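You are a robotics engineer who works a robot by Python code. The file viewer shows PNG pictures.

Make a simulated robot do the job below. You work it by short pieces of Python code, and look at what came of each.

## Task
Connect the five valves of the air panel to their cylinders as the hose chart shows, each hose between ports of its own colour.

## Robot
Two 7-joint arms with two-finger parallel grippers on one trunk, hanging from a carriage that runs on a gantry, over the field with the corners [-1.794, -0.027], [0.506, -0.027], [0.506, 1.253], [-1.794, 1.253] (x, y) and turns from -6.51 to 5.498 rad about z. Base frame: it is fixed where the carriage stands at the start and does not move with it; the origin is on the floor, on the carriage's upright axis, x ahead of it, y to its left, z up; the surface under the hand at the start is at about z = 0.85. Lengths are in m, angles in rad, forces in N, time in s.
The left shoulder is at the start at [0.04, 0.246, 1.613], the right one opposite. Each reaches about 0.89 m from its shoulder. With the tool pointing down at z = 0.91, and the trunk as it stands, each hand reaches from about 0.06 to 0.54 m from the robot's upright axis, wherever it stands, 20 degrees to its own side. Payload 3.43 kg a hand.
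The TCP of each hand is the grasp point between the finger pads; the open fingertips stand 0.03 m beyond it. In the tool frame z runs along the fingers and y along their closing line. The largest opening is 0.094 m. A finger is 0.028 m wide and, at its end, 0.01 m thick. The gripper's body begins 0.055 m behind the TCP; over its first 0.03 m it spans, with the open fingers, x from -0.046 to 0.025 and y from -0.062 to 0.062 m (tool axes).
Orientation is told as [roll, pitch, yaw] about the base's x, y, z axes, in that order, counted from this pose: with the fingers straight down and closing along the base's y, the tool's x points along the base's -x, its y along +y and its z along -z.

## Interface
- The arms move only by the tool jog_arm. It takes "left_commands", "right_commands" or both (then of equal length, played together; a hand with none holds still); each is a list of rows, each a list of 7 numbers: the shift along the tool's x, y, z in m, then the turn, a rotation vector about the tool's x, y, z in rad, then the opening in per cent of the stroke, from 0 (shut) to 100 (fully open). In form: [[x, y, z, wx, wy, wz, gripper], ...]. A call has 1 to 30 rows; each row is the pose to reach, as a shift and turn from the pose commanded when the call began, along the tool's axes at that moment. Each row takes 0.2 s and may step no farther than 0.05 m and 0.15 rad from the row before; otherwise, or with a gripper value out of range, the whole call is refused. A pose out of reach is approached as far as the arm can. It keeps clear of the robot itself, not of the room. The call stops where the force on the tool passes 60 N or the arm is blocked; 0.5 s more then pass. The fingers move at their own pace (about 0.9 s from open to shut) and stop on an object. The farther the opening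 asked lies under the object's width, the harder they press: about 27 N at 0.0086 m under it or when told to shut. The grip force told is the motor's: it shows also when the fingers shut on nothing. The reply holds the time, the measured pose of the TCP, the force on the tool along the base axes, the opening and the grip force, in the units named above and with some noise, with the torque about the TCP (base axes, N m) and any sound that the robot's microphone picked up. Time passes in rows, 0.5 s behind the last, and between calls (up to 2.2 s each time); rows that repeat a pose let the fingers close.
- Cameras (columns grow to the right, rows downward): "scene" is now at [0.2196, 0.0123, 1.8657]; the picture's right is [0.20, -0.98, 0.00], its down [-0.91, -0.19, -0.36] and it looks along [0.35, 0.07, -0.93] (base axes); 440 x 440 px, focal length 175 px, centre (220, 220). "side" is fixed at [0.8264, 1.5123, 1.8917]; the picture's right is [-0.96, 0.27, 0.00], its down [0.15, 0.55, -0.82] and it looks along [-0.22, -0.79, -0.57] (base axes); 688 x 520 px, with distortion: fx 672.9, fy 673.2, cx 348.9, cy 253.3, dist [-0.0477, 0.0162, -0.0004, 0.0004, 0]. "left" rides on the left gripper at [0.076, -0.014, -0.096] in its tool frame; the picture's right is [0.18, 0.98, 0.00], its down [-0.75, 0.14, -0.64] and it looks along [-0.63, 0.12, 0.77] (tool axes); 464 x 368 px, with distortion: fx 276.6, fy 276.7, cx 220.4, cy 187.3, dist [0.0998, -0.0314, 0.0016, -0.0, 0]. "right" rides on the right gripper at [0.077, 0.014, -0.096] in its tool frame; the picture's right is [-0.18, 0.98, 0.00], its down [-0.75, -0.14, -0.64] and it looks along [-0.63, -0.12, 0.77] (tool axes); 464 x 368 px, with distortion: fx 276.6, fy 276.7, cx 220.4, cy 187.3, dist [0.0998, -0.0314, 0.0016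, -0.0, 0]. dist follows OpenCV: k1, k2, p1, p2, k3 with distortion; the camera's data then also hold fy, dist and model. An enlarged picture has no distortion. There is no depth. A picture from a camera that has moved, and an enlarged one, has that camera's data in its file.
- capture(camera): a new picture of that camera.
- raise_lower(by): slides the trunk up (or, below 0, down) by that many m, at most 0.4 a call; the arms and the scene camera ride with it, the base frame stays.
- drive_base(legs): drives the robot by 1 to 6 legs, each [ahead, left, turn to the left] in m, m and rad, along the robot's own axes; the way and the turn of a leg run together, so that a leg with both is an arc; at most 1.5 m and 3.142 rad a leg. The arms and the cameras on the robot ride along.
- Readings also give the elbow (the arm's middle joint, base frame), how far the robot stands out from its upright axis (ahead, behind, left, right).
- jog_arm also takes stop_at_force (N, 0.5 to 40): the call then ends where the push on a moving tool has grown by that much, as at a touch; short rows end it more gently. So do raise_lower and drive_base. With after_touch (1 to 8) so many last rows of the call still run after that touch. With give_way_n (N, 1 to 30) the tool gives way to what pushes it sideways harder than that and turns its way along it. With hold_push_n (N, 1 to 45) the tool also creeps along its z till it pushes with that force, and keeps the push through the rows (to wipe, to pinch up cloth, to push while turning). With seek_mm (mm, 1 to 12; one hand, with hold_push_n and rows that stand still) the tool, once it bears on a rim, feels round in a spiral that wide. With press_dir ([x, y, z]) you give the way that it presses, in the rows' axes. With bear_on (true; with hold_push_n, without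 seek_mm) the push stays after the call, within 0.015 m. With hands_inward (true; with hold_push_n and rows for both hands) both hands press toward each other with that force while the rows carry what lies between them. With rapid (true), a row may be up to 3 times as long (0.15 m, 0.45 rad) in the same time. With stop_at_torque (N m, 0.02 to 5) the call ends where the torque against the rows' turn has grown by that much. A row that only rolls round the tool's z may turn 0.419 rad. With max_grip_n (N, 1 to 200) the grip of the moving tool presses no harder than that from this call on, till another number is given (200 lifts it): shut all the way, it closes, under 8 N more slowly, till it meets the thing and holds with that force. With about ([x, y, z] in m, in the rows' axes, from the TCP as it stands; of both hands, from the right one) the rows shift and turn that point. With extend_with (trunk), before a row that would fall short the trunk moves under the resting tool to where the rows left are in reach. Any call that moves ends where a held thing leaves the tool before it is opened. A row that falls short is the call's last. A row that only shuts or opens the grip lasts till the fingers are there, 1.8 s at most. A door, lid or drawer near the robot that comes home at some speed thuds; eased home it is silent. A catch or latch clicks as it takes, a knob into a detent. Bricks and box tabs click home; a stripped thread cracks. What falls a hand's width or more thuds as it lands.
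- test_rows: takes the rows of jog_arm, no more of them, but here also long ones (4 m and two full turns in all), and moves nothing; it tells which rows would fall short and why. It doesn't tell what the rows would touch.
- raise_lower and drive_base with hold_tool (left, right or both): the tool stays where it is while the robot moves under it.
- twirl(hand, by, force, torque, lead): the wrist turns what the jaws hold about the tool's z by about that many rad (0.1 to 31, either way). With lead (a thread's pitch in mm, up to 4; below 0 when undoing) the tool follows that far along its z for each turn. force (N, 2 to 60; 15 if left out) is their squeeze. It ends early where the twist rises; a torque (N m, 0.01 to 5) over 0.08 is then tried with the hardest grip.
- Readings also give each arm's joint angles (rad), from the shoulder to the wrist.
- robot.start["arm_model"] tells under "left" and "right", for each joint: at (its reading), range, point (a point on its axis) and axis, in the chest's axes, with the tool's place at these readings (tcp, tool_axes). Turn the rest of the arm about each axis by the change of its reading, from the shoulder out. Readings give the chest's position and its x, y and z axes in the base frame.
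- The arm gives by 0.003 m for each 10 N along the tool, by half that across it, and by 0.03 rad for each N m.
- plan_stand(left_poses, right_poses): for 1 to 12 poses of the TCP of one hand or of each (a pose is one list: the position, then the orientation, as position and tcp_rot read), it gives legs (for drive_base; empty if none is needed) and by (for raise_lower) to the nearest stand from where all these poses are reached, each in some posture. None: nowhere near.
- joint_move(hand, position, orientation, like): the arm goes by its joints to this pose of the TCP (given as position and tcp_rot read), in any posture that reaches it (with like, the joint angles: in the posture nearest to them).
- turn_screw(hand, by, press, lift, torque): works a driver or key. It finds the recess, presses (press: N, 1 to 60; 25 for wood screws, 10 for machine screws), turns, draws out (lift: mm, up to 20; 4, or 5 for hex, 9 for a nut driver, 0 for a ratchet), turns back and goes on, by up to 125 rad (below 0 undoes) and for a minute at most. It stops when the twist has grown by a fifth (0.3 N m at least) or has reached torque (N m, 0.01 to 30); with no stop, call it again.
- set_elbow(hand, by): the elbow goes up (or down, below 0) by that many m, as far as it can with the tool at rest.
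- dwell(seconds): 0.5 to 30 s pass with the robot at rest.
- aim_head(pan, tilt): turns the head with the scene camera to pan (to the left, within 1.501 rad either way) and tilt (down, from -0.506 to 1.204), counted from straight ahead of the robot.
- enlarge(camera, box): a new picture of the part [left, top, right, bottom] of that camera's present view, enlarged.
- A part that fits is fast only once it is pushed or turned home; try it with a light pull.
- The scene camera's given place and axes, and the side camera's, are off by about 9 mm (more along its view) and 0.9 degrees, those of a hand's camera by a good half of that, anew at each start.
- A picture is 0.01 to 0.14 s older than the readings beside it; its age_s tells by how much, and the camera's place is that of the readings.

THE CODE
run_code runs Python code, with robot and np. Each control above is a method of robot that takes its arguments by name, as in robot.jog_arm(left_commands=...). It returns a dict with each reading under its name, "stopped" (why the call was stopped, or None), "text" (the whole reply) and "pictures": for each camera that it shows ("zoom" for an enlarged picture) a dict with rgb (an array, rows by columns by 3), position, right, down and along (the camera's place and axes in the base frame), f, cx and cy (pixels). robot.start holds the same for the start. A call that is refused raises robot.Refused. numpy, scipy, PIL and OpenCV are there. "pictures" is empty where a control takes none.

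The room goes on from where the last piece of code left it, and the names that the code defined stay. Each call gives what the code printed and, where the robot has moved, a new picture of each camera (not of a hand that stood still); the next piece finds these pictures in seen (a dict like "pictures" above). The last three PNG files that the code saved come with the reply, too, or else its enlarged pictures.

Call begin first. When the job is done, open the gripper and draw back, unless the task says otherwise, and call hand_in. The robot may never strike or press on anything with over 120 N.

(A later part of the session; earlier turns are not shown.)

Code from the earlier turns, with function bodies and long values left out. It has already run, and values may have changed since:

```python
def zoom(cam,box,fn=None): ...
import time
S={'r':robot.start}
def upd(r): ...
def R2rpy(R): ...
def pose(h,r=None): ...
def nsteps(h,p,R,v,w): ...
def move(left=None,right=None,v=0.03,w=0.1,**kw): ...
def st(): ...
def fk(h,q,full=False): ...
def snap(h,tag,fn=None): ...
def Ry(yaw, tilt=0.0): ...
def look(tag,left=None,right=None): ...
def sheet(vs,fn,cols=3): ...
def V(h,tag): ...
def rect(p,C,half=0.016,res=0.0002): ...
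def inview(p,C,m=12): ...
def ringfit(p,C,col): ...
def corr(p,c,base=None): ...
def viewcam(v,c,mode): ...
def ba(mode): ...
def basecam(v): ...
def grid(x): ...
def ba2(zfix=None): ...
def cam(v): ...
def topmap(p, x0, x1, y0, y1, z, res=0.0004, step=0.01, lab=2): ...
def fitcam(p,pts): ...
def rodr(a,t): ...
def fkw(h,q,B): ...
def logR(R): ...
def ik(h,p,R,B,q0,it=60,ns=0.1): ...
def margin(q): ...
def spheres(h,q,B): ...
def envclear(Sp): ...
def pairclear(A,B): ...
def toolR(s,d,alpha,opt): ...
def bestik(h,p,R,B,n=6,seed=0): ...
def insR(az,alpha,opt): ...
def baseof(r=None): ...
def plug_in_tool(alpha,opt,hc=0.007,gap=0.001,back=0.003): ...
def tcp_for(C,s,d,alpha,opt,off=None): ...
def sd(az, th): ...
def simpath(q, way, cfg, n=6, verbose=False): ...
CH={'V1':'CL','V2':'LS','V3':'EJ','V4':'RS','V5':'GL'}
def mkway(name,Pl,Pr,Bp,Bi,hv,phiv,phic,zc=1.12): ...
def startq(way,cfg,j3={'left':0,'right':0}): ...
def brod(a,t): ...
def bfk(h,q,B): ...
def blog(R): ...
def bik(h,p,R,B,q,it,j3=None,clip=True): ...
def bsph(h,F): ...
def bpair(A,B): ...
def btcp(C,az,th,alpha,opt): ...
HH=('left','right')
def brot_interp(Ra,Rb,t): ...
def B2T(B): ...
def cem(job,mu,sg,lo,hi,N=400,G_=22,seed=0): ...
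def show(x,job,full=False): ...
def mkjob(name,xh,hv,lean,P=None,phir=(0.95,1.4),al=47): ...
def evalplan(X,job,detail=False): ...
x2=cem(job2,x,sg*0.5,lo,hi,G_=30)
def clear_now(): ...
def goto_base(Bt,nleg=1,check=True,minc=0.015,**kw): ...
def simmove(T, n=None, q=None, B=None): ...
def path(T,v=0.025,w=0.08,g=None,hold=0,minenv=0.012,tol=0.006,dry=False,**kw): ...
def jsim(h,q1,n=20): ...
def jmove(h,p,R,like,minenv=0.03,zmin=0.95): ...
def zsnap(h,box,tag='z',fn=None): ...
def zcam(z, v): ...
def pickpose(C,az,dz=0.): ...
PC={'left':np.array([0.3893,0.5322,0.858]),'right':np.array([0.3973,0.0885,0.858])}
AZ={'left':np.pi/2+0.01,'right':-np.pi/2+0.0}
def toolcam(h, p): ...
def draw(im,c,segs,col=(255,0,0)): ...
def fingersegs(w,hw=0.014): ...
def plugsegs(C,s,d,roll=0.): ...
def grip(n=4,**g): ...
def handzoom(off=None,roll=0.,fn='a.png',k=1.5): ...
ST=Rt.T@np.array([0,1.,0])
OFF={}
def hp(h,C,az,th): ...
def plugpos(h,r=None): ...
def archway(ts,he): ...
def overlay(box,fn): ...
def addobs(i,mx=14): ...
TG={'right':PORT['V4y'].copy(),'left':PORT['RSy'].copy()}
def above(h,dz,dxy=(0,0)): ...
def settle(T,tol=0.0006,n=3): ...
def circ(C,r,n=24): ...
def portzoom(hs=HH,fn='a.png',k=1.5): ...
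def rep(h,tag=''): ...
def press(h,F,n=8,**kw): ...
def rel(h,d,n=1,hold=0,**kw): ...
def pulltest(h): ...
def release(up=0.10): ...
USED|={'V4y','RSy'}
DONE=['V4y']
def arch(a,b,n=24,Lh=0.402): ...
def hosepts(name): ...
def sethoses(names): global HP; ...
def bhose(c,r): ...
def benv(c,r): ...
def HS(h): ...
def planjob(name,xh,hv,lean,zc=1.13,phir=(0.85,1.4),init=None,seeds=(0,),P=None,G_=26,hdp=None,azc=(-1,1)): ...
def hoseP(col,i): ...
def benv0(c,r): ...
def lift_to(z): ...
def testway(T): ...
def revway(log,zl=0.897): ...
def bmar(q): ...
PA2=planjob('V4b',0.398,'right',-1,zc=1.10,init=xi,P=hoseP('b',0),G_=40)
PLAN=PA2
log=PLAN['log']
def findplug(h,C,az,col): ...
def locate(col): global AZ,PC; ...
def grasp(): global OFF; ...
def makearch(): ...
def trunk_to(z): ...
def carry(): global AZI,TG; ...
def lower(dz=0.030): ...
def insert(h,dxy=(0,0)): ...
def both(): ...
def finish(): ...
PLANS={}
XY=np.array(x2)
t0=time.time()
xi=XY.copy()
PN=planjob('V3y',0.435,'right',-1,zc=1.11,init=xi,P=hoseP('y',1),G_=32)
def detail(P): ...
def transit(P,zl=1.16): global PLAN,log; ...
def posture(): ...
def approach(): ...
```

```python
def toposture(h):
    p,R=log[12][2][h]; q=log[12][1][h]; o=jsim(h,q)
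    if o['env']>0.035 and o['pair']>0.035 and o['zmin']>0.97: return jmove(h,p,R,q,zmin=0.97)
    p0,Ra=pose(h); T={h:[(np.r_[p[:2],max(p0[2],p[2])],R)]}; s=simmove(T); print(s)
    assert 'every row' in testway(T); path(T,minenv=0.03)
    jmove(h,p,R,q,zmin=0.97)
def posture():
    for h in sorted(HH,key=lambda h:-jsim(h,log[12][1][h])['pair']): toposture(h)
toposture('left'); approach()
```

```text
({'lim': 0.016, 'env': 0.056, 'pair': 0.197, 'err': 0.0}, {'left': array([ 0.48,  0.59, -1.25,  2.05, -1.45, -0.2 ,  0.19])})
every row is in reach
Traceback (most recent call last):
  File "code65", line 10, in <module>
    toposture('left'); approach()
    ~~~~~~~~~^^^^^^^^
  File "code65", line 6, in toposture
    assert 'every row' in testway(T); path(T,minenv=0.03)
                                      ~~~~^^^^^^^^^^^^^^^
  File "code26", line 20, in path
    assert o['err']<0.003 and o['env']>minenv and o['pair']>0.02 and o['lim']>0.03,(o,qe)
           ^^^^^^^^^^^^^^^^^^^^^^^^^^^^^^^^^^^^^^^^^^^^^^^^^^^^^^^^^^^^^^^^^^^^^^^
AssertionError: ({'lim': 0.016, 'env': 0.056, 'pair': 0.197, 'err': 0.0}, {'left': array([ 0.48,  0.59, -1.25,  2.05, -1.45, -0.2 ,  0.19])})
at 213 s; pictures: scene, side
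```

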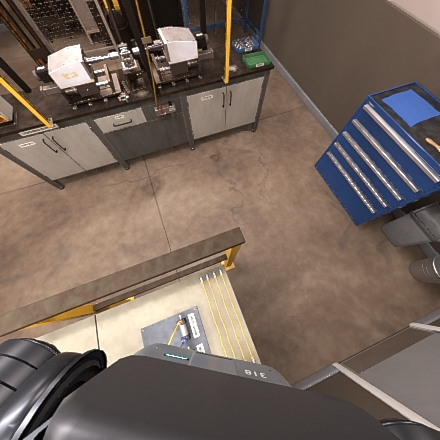

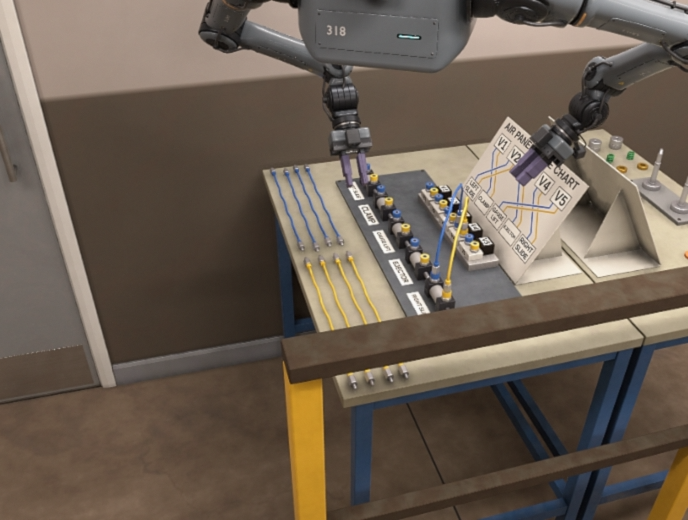

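```python
def jsim(h,q1,n=20,q0=None):
    q0=np.array(S['r'][h+'_joint angles'] if q0 is None else q0); t=np.linspace(0,1,n)[:,None]; Q=q0*(1-t)+np.array(q1)*t; B=np.tile(baseof(),(n,1))
    F=bfk(h,Q,B); sp=bsph(h,F); o=[x for x in HH if x!=h][0]
    so=bsph(o,bfk(o,np.tile(S['r'][o+'_joint angles'],(n,1)),B))
    tips=F[0]+0.03*F[1][:,:,2]
    return dict(env=round(float(benv(*sp).min()),3),pair=round(float(bpair(sp,so).min()),3),zmin=round(float(min(tips[:,2].min(),(sp[0][...,2]-sp[1]).min())),3))
def toposture(h):
    p,R=log[12][2][h]; q=log[12][1][h]; good=lambda o:o['env']>0.04 and o['pair']>0.04 and o['zmin']>0.97
    if good(jsim(h,q)): return jmove(h,p,R,q,zmin=0.97)
    p0,Ra=pose(h); p1=np.r_[p[:2],max(p0[2],p[2])]
    for t in (0.3,0.45,0.6,0.75,0.9,1):
        T={h:[(p0*(1-t)+p1*t,brot_interp(Ra[None],R[None],t)[0])]}; s,qe=simmove(T)
        if s['lim']>0.06 and s['env']>0.04 and s['pair']>0.04 and s['err']<0.002 and good(jsim(h,q,q0=qe[h])):
            assert 'every row' in testway(T); path(T); return jmove(h,p,R,q,zmin=0.97)
    raise RuntimeError('no way')
toposture('left'); approach()
```

```text
every row is in reach
left [ 0.76  0.6  -1.67  1.99 -1.11 -0.09  0.17] [0.] {'env': 0.047, 'pair': 0.124, 'zmin': 1.081}
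  got [0.733, 0.606, -1.635, 1.983, -1.133, -0.105, 0.157] [ 0.0002 -0.0006  0.0004]
({'lim': 0.261, 'env': 0.024, 'pair': 0.054, 'err': 0.0}, {'left': array([ 0.49, -0.  , -2.29,  0.99, -0.49, -1.42,  0.05]), 'right': array([-0.48, -0.01, -0.86,  0.98,  0.47, -1.43, -0.02])})
every row is in reach
({'left': 0.026, 'right': 0.136}, 0.053)
left plug [0.4367 0.5408 0.858 ] shift mm -1.2 -0.7 collar w 12.8
right plug [0.4365 0.0991 0.858 ] shift mm -1.1 3.5 collar w 12.7
at 225 s; pictures: scene, right, left, side, a.png
```

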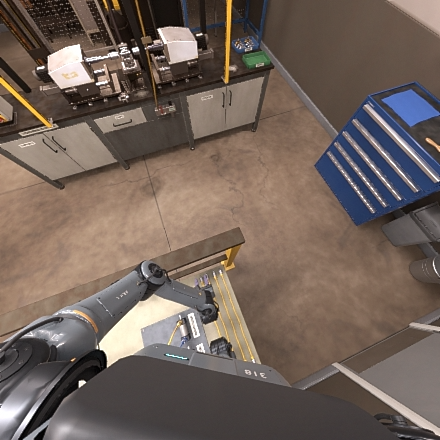

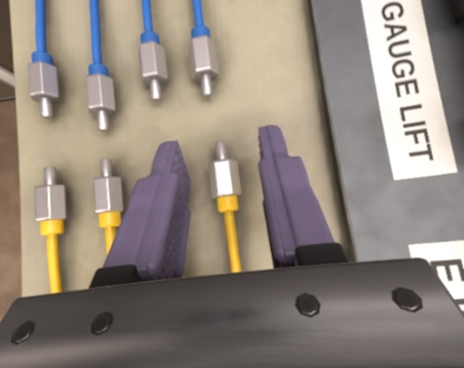

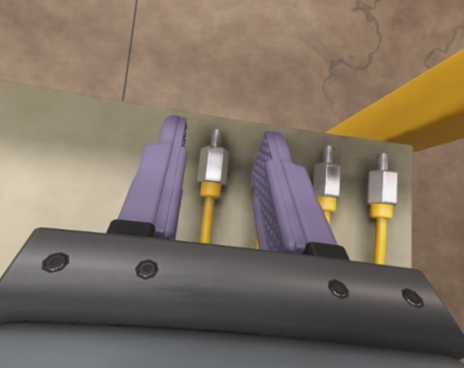

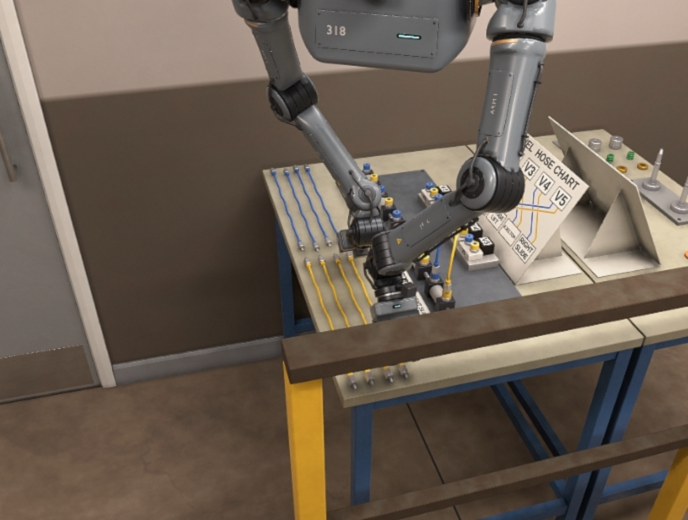

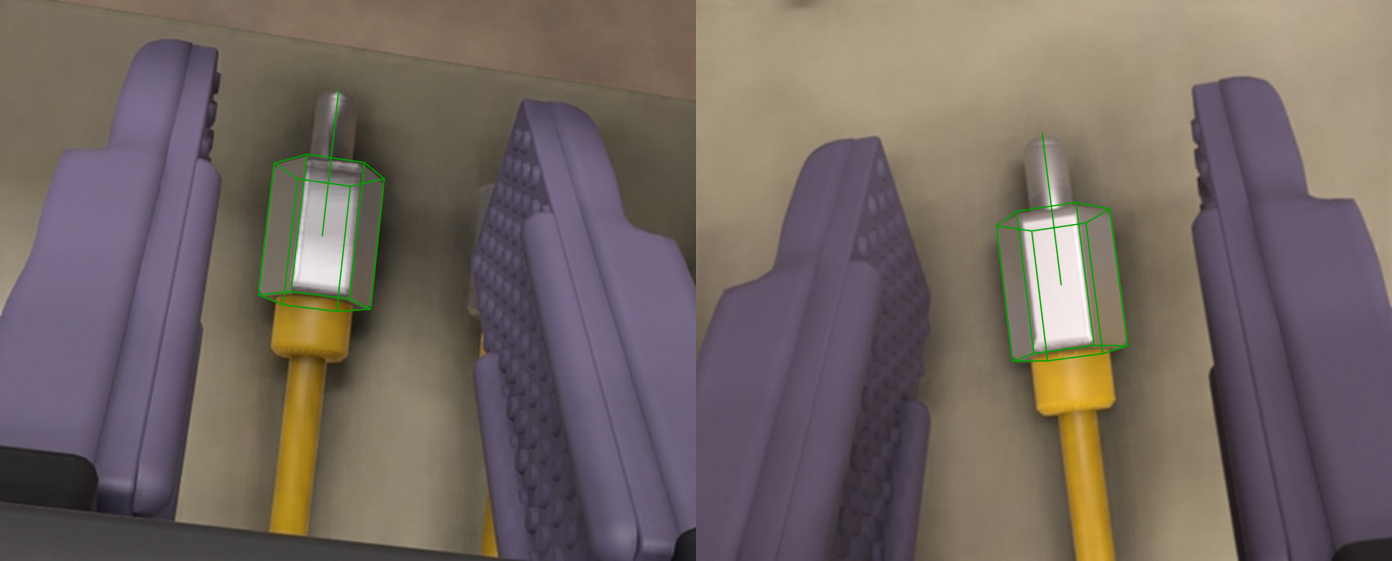

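```python
def grasp():
    global OFF
    if PLAN['job']['name'][2]=='b':
        for h in HH: PC[h]=PC[h]-0.0007*np.array([np.cos(AZ[h]),np.sin(AZ[h]),0])
    path({h:[pickpose(PC[h],AZ[h],0.018)] for h in HH},g={'left':27,'right':27},v=0.006,hold=2)
    r=path({h:[pickpose(PC[h],AZ[h],0.0005)] for h in HH},v=0.003,hold=1,stop_at_force=4)
    for k in range(2):
        bad={h:[pickpose(PC[h],AZ[h],0.0005)] for h in HH if pose(h)[0][2]>0.8824}
        if bad: path(bad,v=0.002,hold=1,stop_at_force=4)
    for h in HH: print(h,'pos err',((pose(h)[0]-pickpose(PC[h],AZ[h])[0])*1000).round(1),S['r'][h+'_contact_force'])
    assert all(pose(h)[0][2]<0.8835 for h in HH)
    grip(4,left=0,right=0); OFF={}
    for h in HH:
        p,R=pose(h); o=R.T@(PC[h]-p); o[1]=0; OFF[h]=o
    print('OFF',OFF,[S['r'][h+'_grip_width'] for h in HH],[S['r'][h+'_contact_force'] for h in HH])
    assert all(0.0165<S['r'][h+'_grip_width']<0.018 for h in HH)
xx=PLAN['x'].copy(); xx[22]=4.22; xx[23]=0.65; show(xx,PLAN['job']); detail(dict(log=evalplan(xx[None],PLAN['job'],True)[0]))
grasp(); makearch()
```

```text
V3y right ['B', 'B'] {'lim': 0.266, 'env': 0.024, 'pair': 0.053, 'body': 0.131, 'err': 0.0, 'rate': 0.272, 'sc': 0.501} Bp [0.42 0.29 1.04 1.61] Bi [0.24 0.22 0.24 1.55] az [4.22 0.65] [0.   0.08 0.04]
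    pick [ 0.49 -0.02 -2.3   0.99 -0.55 -1.43  0.1 ] [-0.49 -0.01 -0.86  1.    0.47 -1.43 -0.01] 0.03 0.053
    ins [ 0.61  0.37 -1.81  1.6  -0.99 -0.14 -0.09] [-0.71  0.71 -1.51  1.5   0.93  0.18  0.13] 0.038 0.208
pick [0.03  0.1   0.268 0.292 0.108 0.309]
arch [0.024 0.106 0.267 0.292 0.111 0.266]
left pos err [-0.5 -2.5  0. ] [-0.2, -0.2, 0.0]
right pos err [ 0.2 -0.1  0. ] [-0.5, 0.4, 0.7]
OFF {'left': array([-0.0043,  0.    ,  0.0293]), 'right': array([-0.006 ,  0.    ,  0.0275])} [0.017, 0.0169] [[-0.7, -1.0, 0.1], [-0.5, -0.7, 0.6]]
({'lim': 0.259, 'env': 0.029, 'pair': 0.045, 'err': 0.0}, {'left': array([ 0.69,  0.61, -1.58,  1.98, -1.18, -0.12,  0.15]), 'right': array([-0.89,  0.66, -1.48,  1.87,  1.15,  0.09, -0.05])})
every row is in reach
left p [0.4363, 0.4053, 1.127] rpy [0.004, -0.747, -1.583] F [-0.8, 0.8, 0.3] w 0.017 gf 27.2 q [0.714, 0.602, -1.611, 1.984, -1.15, -0.117, 0.157]
right p [0.4354, 0.14, 1.1247] rpy [-0.001, -0.752, 1.564] F [1.0, 0.0, 0.3] w 0.0169 gf 27.9 q [-0.888, 0.663, -1.473, 1.859, 1.147, 0.096, -0.042]
base [0.4136, 0.2813, 1.033] chest [0.4159, 0.2827, 1.6125] t 240.1
({'left': 0.048, 'right': 0.225}, 0.209)
at 240 s; pictures: scene, right, left, side, a.png
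```

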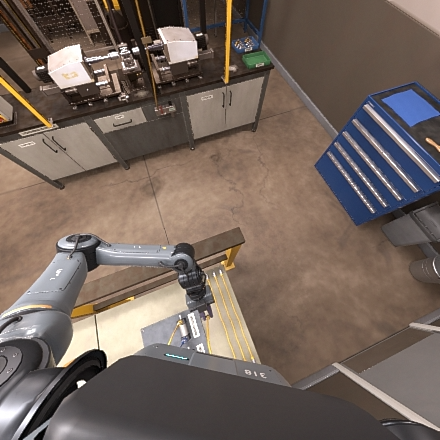

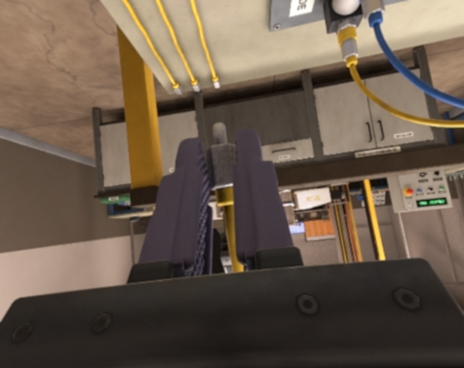

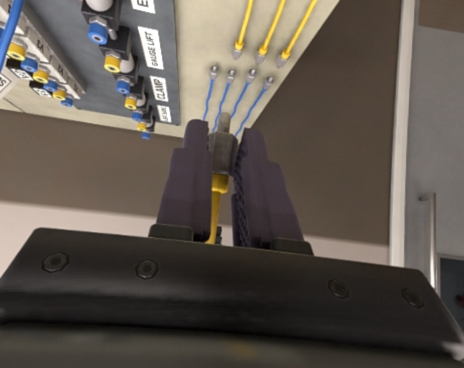

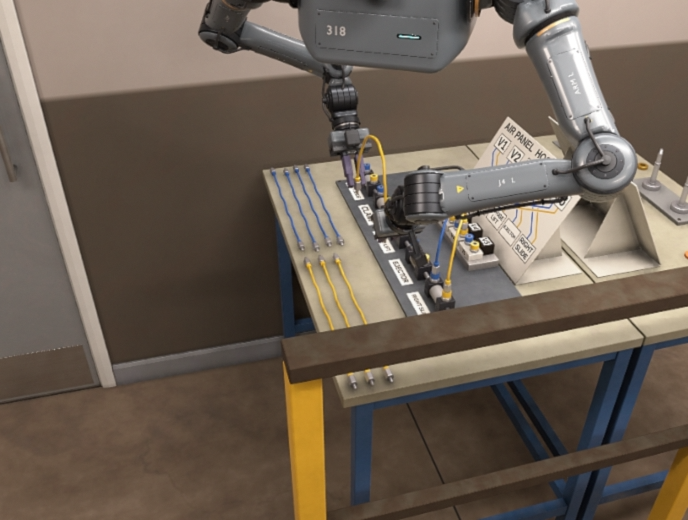

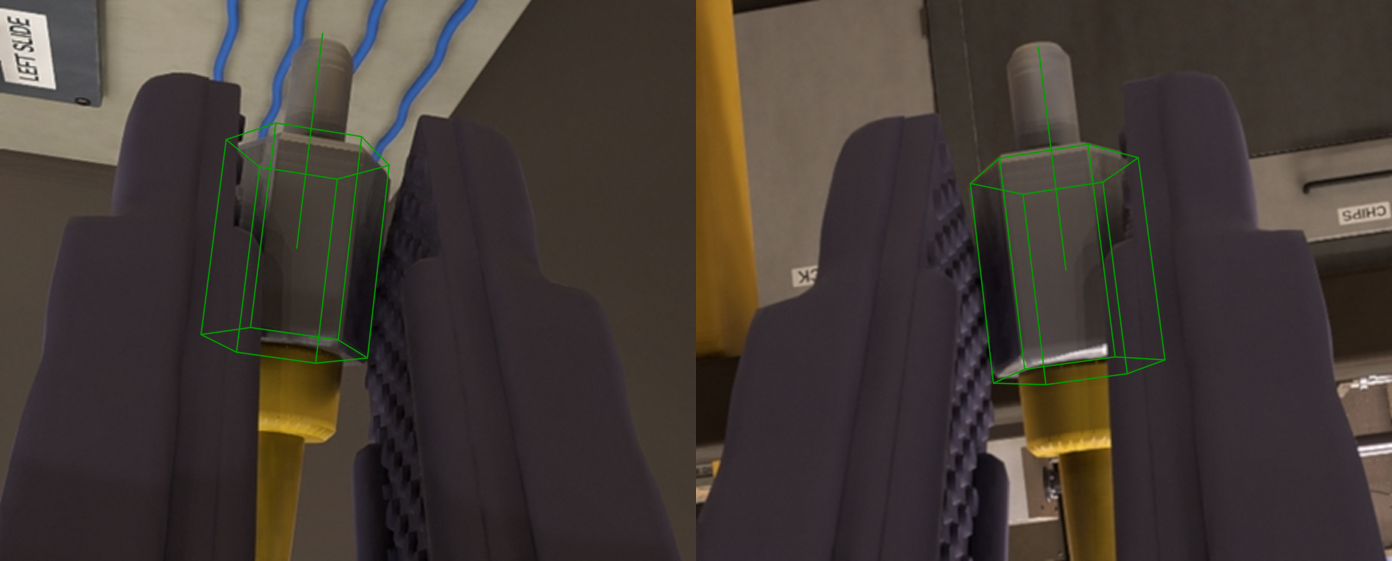

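```python
PLAN['x']=xx; carry(); lower()
```

```text
ride clearance 0.049
base [0.2463, 0.2268, 0.233] want [0.241 0.224 0.24 ]
({'lim': 0.273, 'env': 0.062, 'pair': 0.206, 'err': 0.0}, {'left': array([ 0.67,  0.46, -1.68,  1.99, -1.17, -0.22,  0.21]), 'right': array([-0.84,  0.89, -1.55,  1.88,  1.01,  0.15, -0.1 ])})
every row is in reach
({'lim': 0.315, 'env': 0.038, 'pair': 0.207, 'err': 0.0}, {'left': array([ 0.57,  0.38, -1.76,  1.61, -1.01, -0.18, -0.11]), 'right': array([-0.73,  0.71, -1.47,  1.5 ,  0.89,  0.2 ,  0.11])})
every row is in reach
 left plug-port mm [ 0.6  0.2 29.6] F [0.2, 0.3, -0.5] T [-0.01, -0.04, 0.04] w 0.017 []
 right plug-port mm [ 0.3  1.  28.9] F [-0.1, -0.8, -0.3] T [0.01, 0.01, 0.01] w 0.0169 []
({'left': 0.045, 'right': 0.047}, 0.205)
at 251 s; pictures: scene, right, left, side, a.png
```

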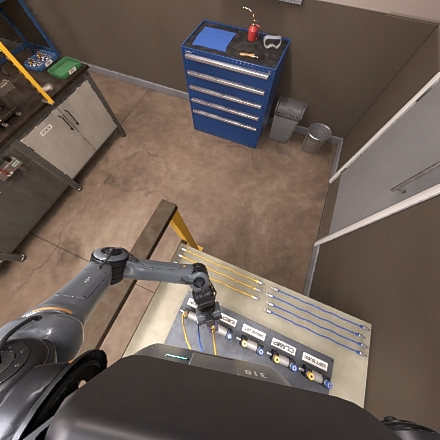

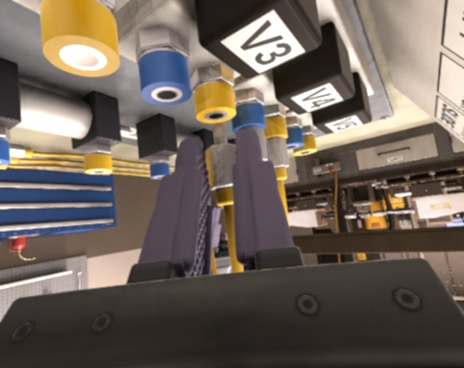

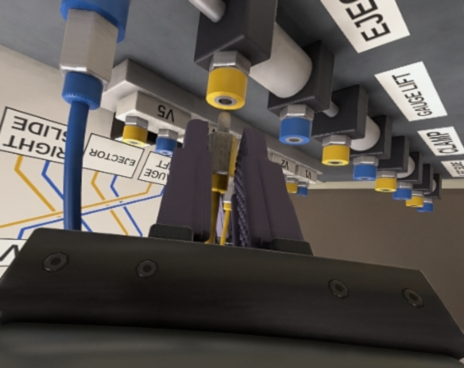

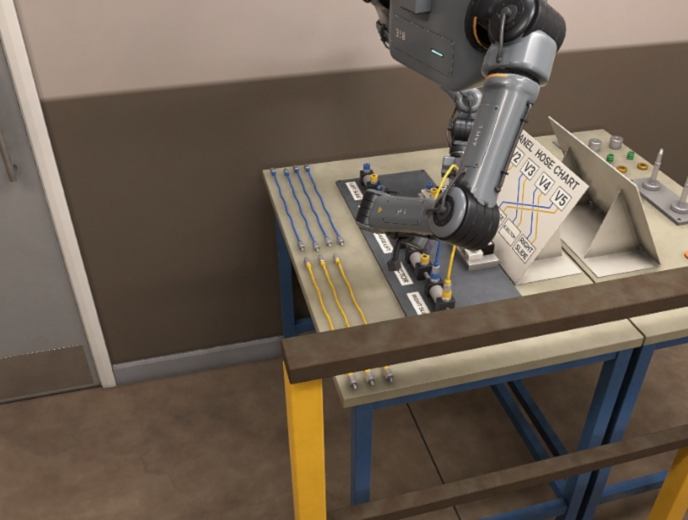

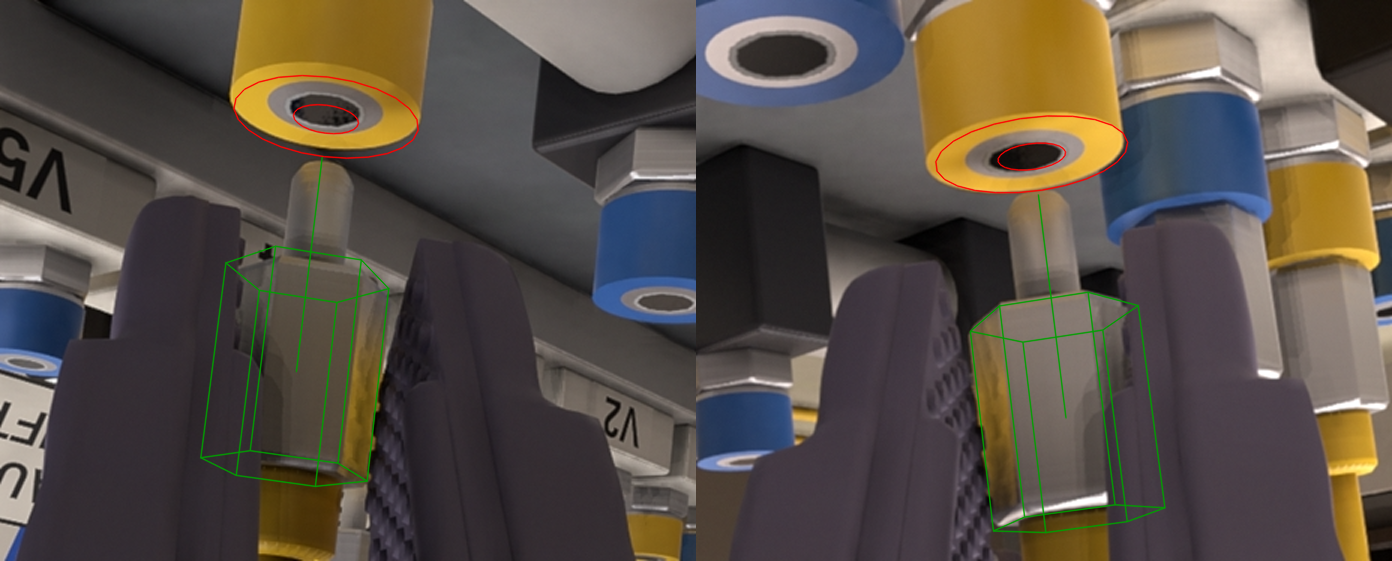

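```python
ok=both(); print(ok)
```

```text
STOPPED: stopped in row 16 (right hand): the force on the tool changed by as much as was asked; the commanded pose now lies on the row's line, as far along as the tool got
enter right plug-port mm [ 0.7  0.8 17.6] F [0.6, -1.3, 0.6] T [-0.03, -0.04, -0.01] w 0.0169 []
press right plug-port mm [-0.4 -1.  11.1] F [2.5, -2.8, 16.0] T [0.24, -0.25, -0.07] w 0.0169 ['heard: snap']
    ['heard: snap']
pull right plug-port mm [ 0.4  1.  11.4] F [0.7, -2.6, -8.0] T [-0.21, 0.06, -0.07] w 0.0169 []
relax right plug-port mm [ 0.3  0.9 11.4] F [0.8, -4.2, -1.9] T [-0.18, 0.01, -0.03] w 0.0169 []
right holds True
STOPPED: stopped in row 17 (left hand): the force on the tool changed by as much as was asked; the commanded pose now lies on the row's line, as far along as the tool got
enter left plug-port mm [ 0.4  0.8 16.9] F [-0.4, 0.7, -4.1] T [0.1, -0.08, -0.02] w 0.017 []
press left plug-port mm [ 1.5 -0.8  9.8] F [0.5, 4.8, 15.2] T [-0.02, 0.26, -0.1] w 0.017 ['heard: snap']
    ['heard: snap']
pull left plug-port mm [ 0.1 -0.5 10.1] F [-1.0, 2.7, -8.2] T [0.17, -0.14, -0.03] w 0.017 []
relax left plug-port mm [ 0.2 -0.3 10. ] F [-1.4, 0.7, -1.1] T [0.04, -0.03, -0.05] w 0.017 []
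left holds True
True
at 267 s; pictures: scene, right, left, side, a.png
```

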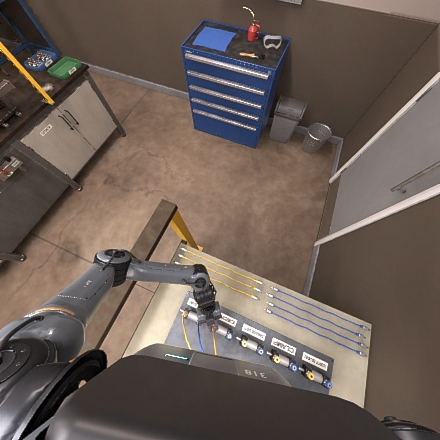

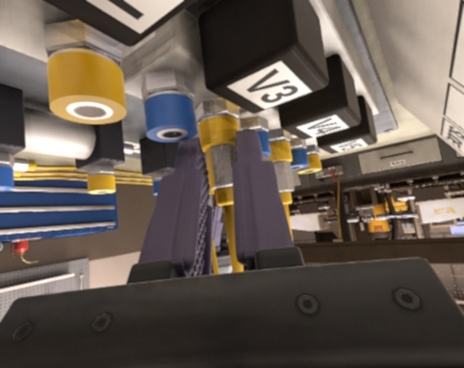

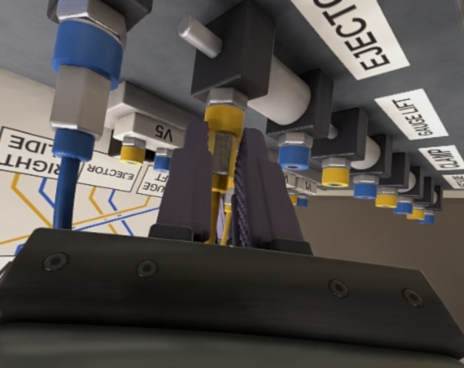

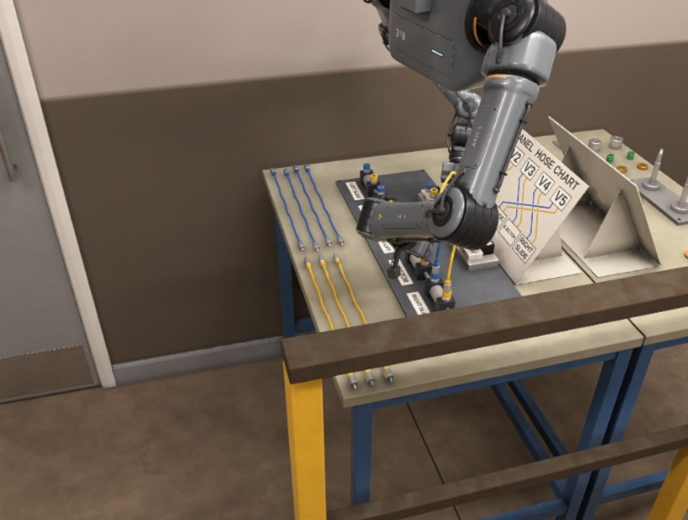

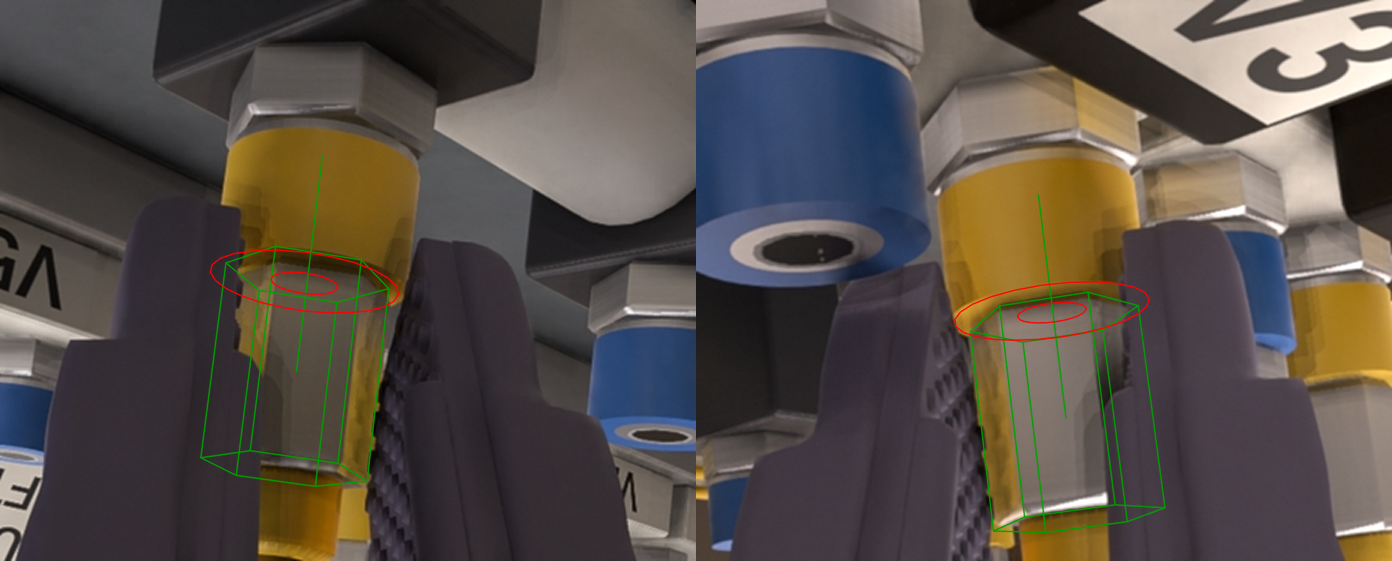

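```python
finish()
def plan2(name,idx,hv,lean,pickx,Bi,zc,phir=(0.95,1.4),azc=(-1,1),G_=32,swap=False,seed=0,nat=None):
    P=hoseP(name[2],idx)
    if swap: P=P[::-1]
    job,mu,sg,lo,hi=mkjob(name,P[0][0],hv,lean,P=P,phir=phir); job['zc']=zc; lo[23],hi[23]=azc
    if nat: job['nat'].update(nat)
    mu[:4]=pickx[:4]; mu[8:22]=pickx[8:22]; mu[24:26]=pickx[24:26]; mu[4:8]=Bi
    sg=sg.copy(); sg[:4]*=0.3; sg[8:22]*=0.3
    x=cem(job,mu,sg,lo,hi,N=300,G_=G_,seed=seed); log,m=evalplan(x[None],job,True); show(x,job); P=dict(x=x,job=job,log=log,m=m); detail(P); return P
XB=PA2['x'].copy(); xb=XB.copy(); xb[0]+=0.04
t0=time.time()
C1=plan2('V5b',1,'left',1,xb,[0.1,0.02,0.5,1.6],1.14); print(time.time()-t0)
C2=plan2('V5b',1,'left',1,xb,[0.2,0.2,1.3,1.6],1.14); print(time.time()-t0)
```

```text
out left plug-port mm [22.4 16.3 39.1] F [0.0, 0.5, -0.1] T [-0.02, 0.03, -0.01] w 0.0259 []
out right plug-port mm [-13.7 -22.5  40.6] F [-0.3, 0.5, 0.0] T [-0.01, -0.01, -0.03] w 0.0259 []
['V4y', 'V4b', 'V3y'] ({'left': 0.061, 'right': 0.065}, 0.259)
V5b left ['B', 'B'] {'lim': 0.098, 'env': 0.031, 'pair': 0.052, 'body': 0.107, 'err': 0.0, 'rate': 0.287, 'sc': 0.28} Bp [ 0.37 -0.01 -1.21  1.61] Bi [ 0.25  0.19 -0.25  1.55] az [ 2.1  -0.82] [0.07 0.12 0.19]
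    pick [-0.26 -0.11 -0.65  0.95  0.34 -1.59  0.01] [ 0.65 -0.11 -2.34  0.68 -0.32 -1.03 -0.28] 0.038 0.052
    ins [-0.7   0.39 -1.46  1.43  0.88  0.04 -0.06] [ 0.43  0.82 -1.51  1.71 -1.03 -0.1  -0.35] 0.034 0.208
arch [0.366 0.177 0.558 0.032 0.434 0.6  ]
arch [0.361 0.158 0.532 0.031 0.443 0.57 ]
arch [0.358 0.144 0.504 0.034 0.432 0.482]
ins [0.081 0.009 0.357 0.056 0.139 0.318]
ins [0.034 0.026 0.452 0.092 0.144 0.436]
21.808656215667725
V5b left ['B', 'B'] {'lim': 0.098, 'env': 0.032, 'pair': 0.052, 'body': 0.103, 'err': 0.0, 'rate': 0.268, 'sc': 0.281} Bp [ 0.37 -0.01 -1.21  1.61] Bi [ 0.16  0.14 -0.19  1.52] az [ 2.1  -0.82] [0.12 0.12 0.06]
    pick [-0.26 -0.11 -0.65  0.95  0.33 -1.59  0.01] [ 0.65 -0.11 -2.34  0.68 -0.32 -1.03 -0.29] 0.038 0.052
    ins [-0.6   0.69 -1.44  1.8   0.77 -0.12 -0.07] [ 0.53  0.69 -1.43  1.67 -1.14 -0.06 -0.19] 0.034 0.208
arch [0.366 0.177 0.561 0.032 0.434 0.601]
arch [0.361 0.158 0.537 0.032 0.442 0.57 ]
arch [0.358 0.144 0.51  0.034 0.432 0.482]
ins [0.034 0.026 0.556 0.077 0.144 0.322]
42.093334913253784
at 271 s; pictures: scene, right, left, side
```

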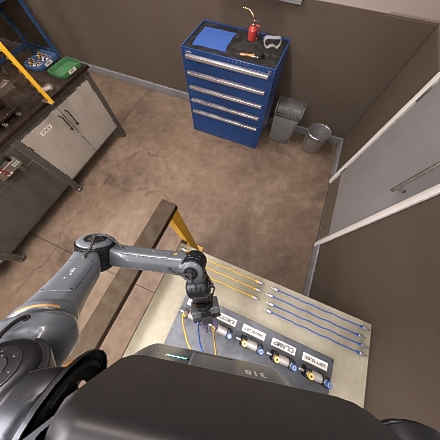

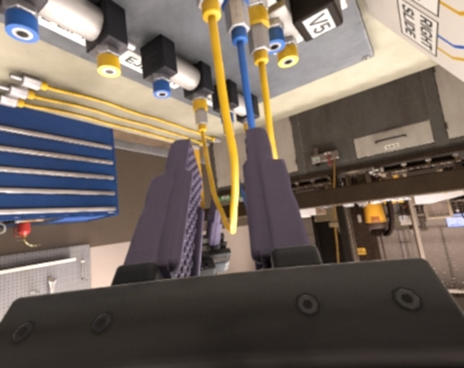

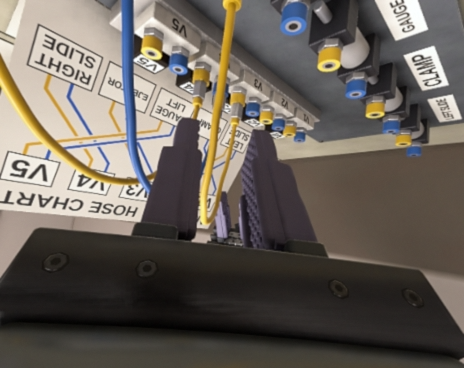

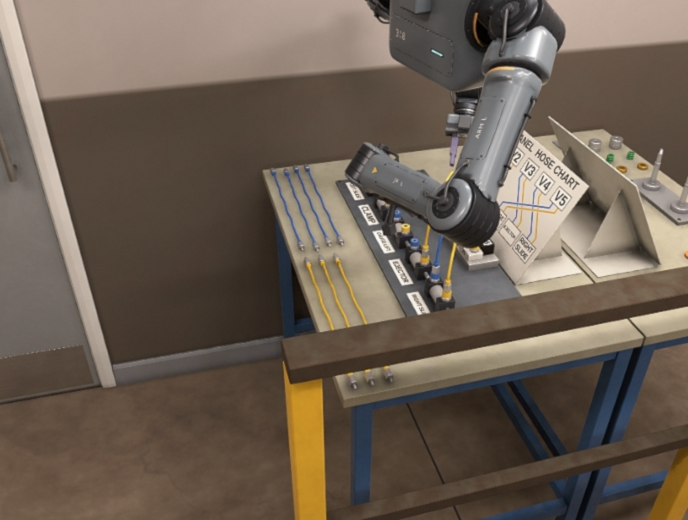

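```python
transit(C2); posture(); approach()
```

```text
({'lim': 0.218, 'env': 0.101, 'pair': 0.258, 'err': 0.0}, {'left': array([ 0.73,  0.5 , -1.62,  2.07, -1.25, -0.15,  0.28]), 'right': array([-0.93,  0.96, -1.56,  1.94,  1.07,  0.22, -0.13])})
ride clearance 0.059
base [0.3667, -0.0078, -1.198] want [ 0.369 -0.01  -1.208]
left [-1.01  1.   -1.46  1.9   1.36  0.24  0.37] [0.] {'env': 0.192, 'pair': 0.146, 'zmin': 1.071}
  got [-1.03, 1.004, -1.429, 1.897, 1.342, 0.251, 0.367] [ 0.0008  0.0002 -0.0011]
every row is in reach
right [ 0.73 -0.08 -1.52  1.49 -1.36 -0.13  0.25] [0.] {'env': 0.075, 'pair': 0.109, 'zmin': 1.077}
  got [0.82, -0.075, -1.627, 1.518, -1.262, -0.04, 0.297] [ 0.0003 -0.0012  0.0004]
({'lim': 0.061, 'env': 0.02, 'pair': 0.053, 'err': 0.0}, {'left': array([-0.26, -0.11, -0.65,  0.95,  0.3 , -1.59,  0.04]), 'right': array([ 0.66, -0.13, -2.37,  0.67, -0.38, -1.01, -0.21])})
every row is in reach
({'left': 0.28, 'right': 0.036}, 0.055)
left plug [0.4406 0.0205 0.858 ] shift mm 3.5 0.4 collar w 11.3
right plug [ 0.4389 -0.423   0.858 ] shift mm -5.0 0.9 collar w 11.4
at 296 s; pictures: scene, right, left, side, a.png
```

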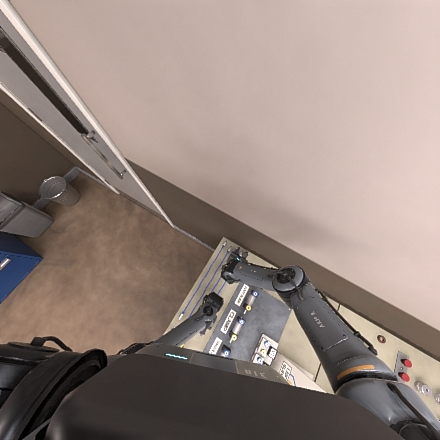

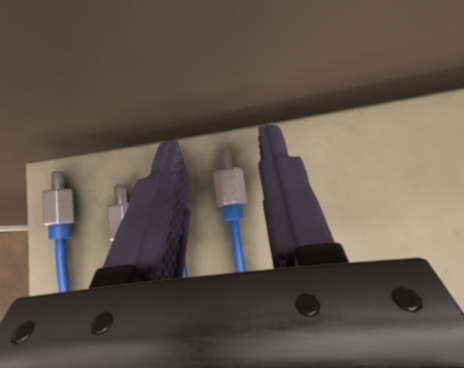

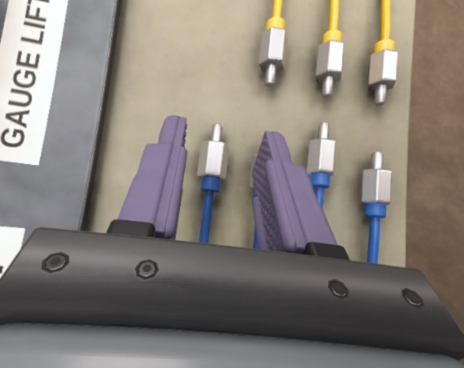

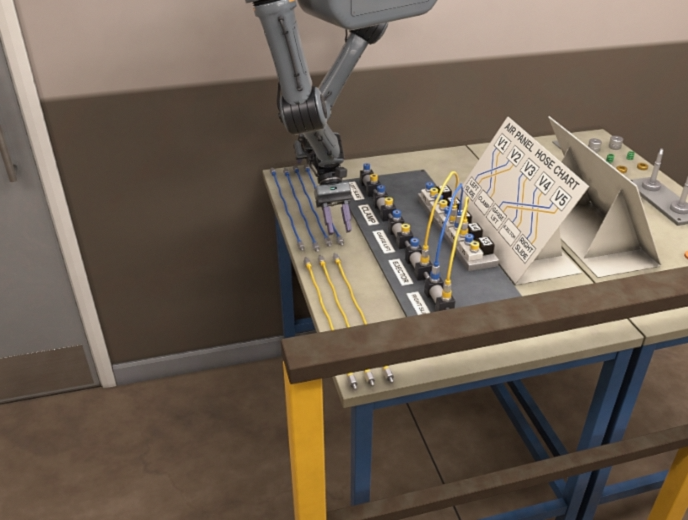

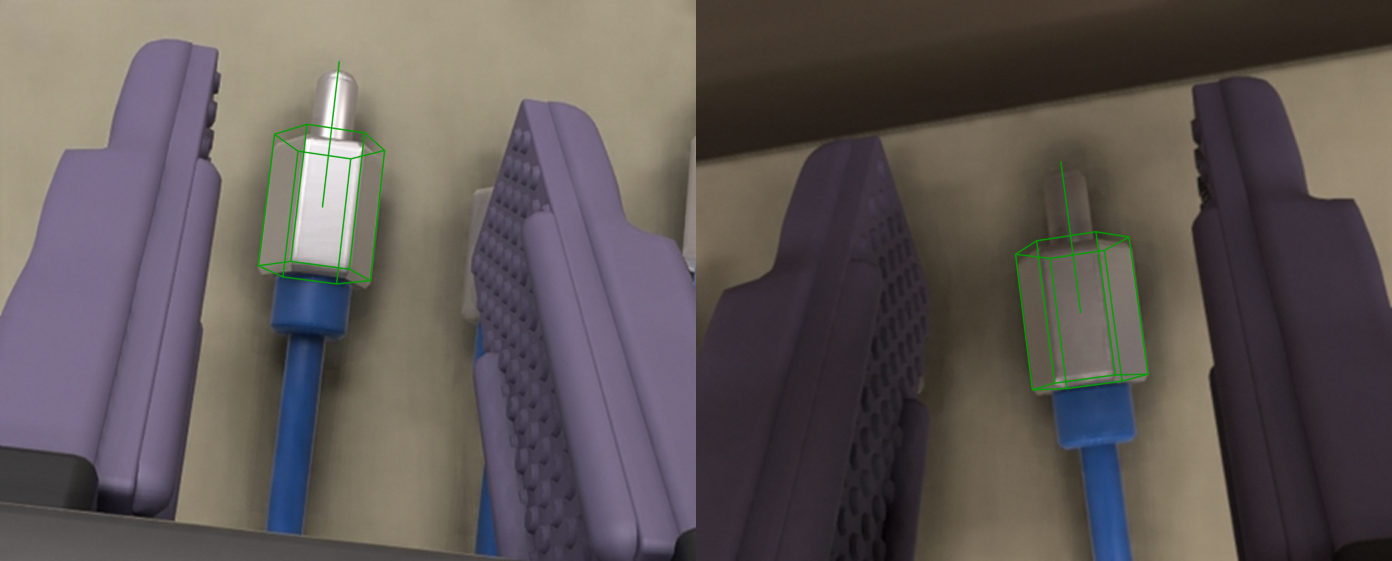

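```python
for h in HH: PC[h][0]-=0.0008
grasp(); makearch()
```

```text
left pos err [ 1.2 -1.3  0.9] [0.1, -0.2, 0.3]
right pos err [ 1.3  1.4 -1. ] [-0.1, -0.9, -0.4]
OFF {'left': array([-0.0058,  0.    ,  0.0272]), 'right': array([-0.0041,  0.    ,  0.0278])} [0.0169, 0.0169] [[-0.4, -0.1, -0.2], [-0.3, -0.4, -0.7]]
({'lim': 0.097, 'env': 0.033, 'pair': 0.045, 'err': 0.0}, {'left': array([-0.99,  1.  , -1.48,  1.89,  1.37,  0.23,  0.37]), 'right': array([ 0.74, -0.08, -1.54,  1.49, -1.35, -0.12,  0.25])})
every row is in reach
left p [0.5607, 0.2003, 1.1555] rpy [0.0, -0.748, -1.582] F [-0.3, -0.7, -0.3] w 0.0169 gf 26.7 q [-0.962, 1.005, -1.511, 1.895, 1.377, 0.218, 0.367]
right p [0.5604, -0.061, 1.1558] rpy [0.003, -0.746, 1.56] F [0.2, -0.1, 0.0] w 0.0169 gf 26.9 q [0.836, -0.08, -1.653, 1.52, -1.236, -0.028, 0.311]
base [0.3668, -0.008, -1.198] chest [0.368, -0.01, 1.6116] t 310.6
({'left': 0.245, 'right': 0.054}, 0.205)
at 311 s; pictures: scene, right, left, side, a.png
```

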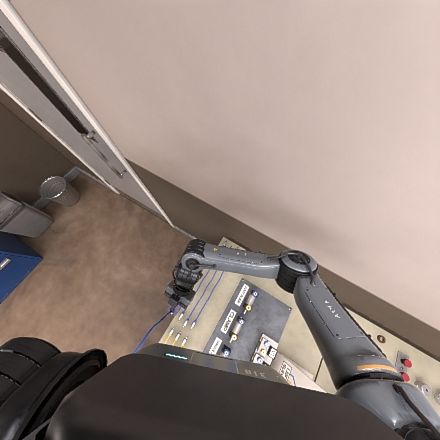

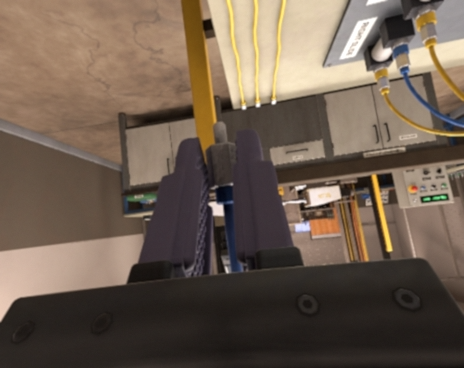

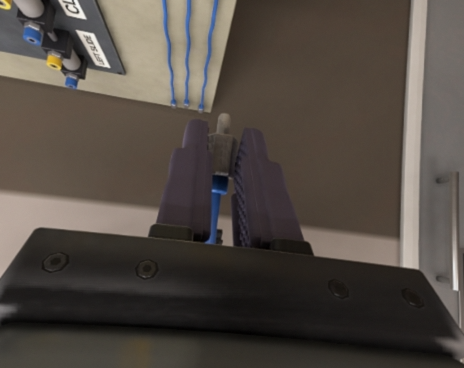

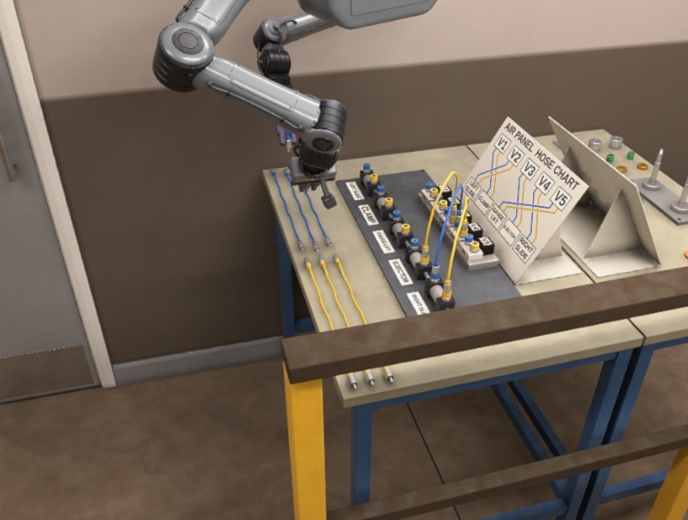

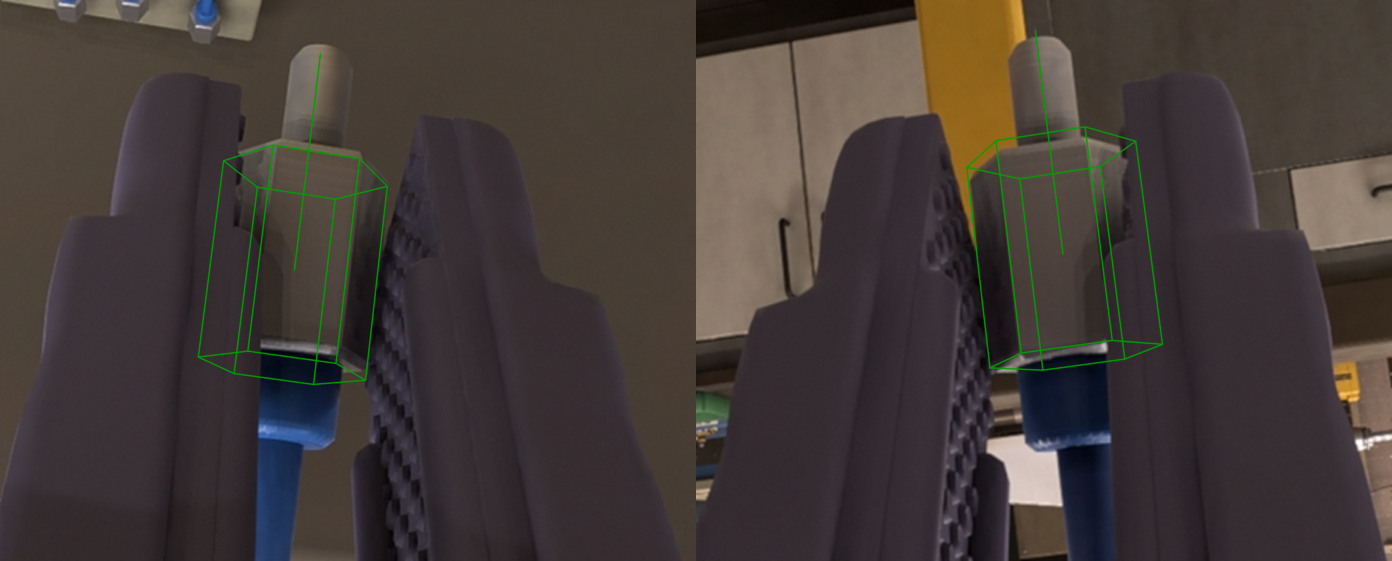

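```python
OFF['left']=OFF['left']+0.0012*ST; OFF['right']=OFF['right']-0.0005*ST
carry(); st(); zoom('side',[360,110,540,320],'b.png');
```

```text
ride clearance 0.056
base [0.1523, 0.1373, -0.174] want [ 0.158  0.141 -0.187]
({'lim': 0.124, 'env': 0.032, 'pair': 0.201, 'err': 0.0}, {'left': array([-0.67,  0.83, -1.55,  2.19,  0.93, -0.2 , -0.34]), 'right': array([ 0.8 ,  0.83, -1.56,  2.07, -1.13,  0.02,  0.16])})
every row is in reach
left p [0.1258, 0.202, 1.0689] rpy [0.002, -0.751, -1.043] F [-0.4, -0.3, 0.0] w 0.0169 gf 27.2 q [-0.665, 0.82, -1.548, 2.187, 0.929, -0.202, -0.337]
right p [0.2961, 0.0035, 1.0696] rpy [-0.003, -0.746, 2.324] F [0.4, 0.4, -0.3] w 0.0169 gf 27.0 q [0.794, 0.833, -1.562, 2.075, -1.134, 0.016, 0.148]
base [0.152, 0.1375, -0.174] chest [0.1546, 0.1397, 1.5258] t 320.1
at 320 s; pictures: scene, right, left, side, b.png
```

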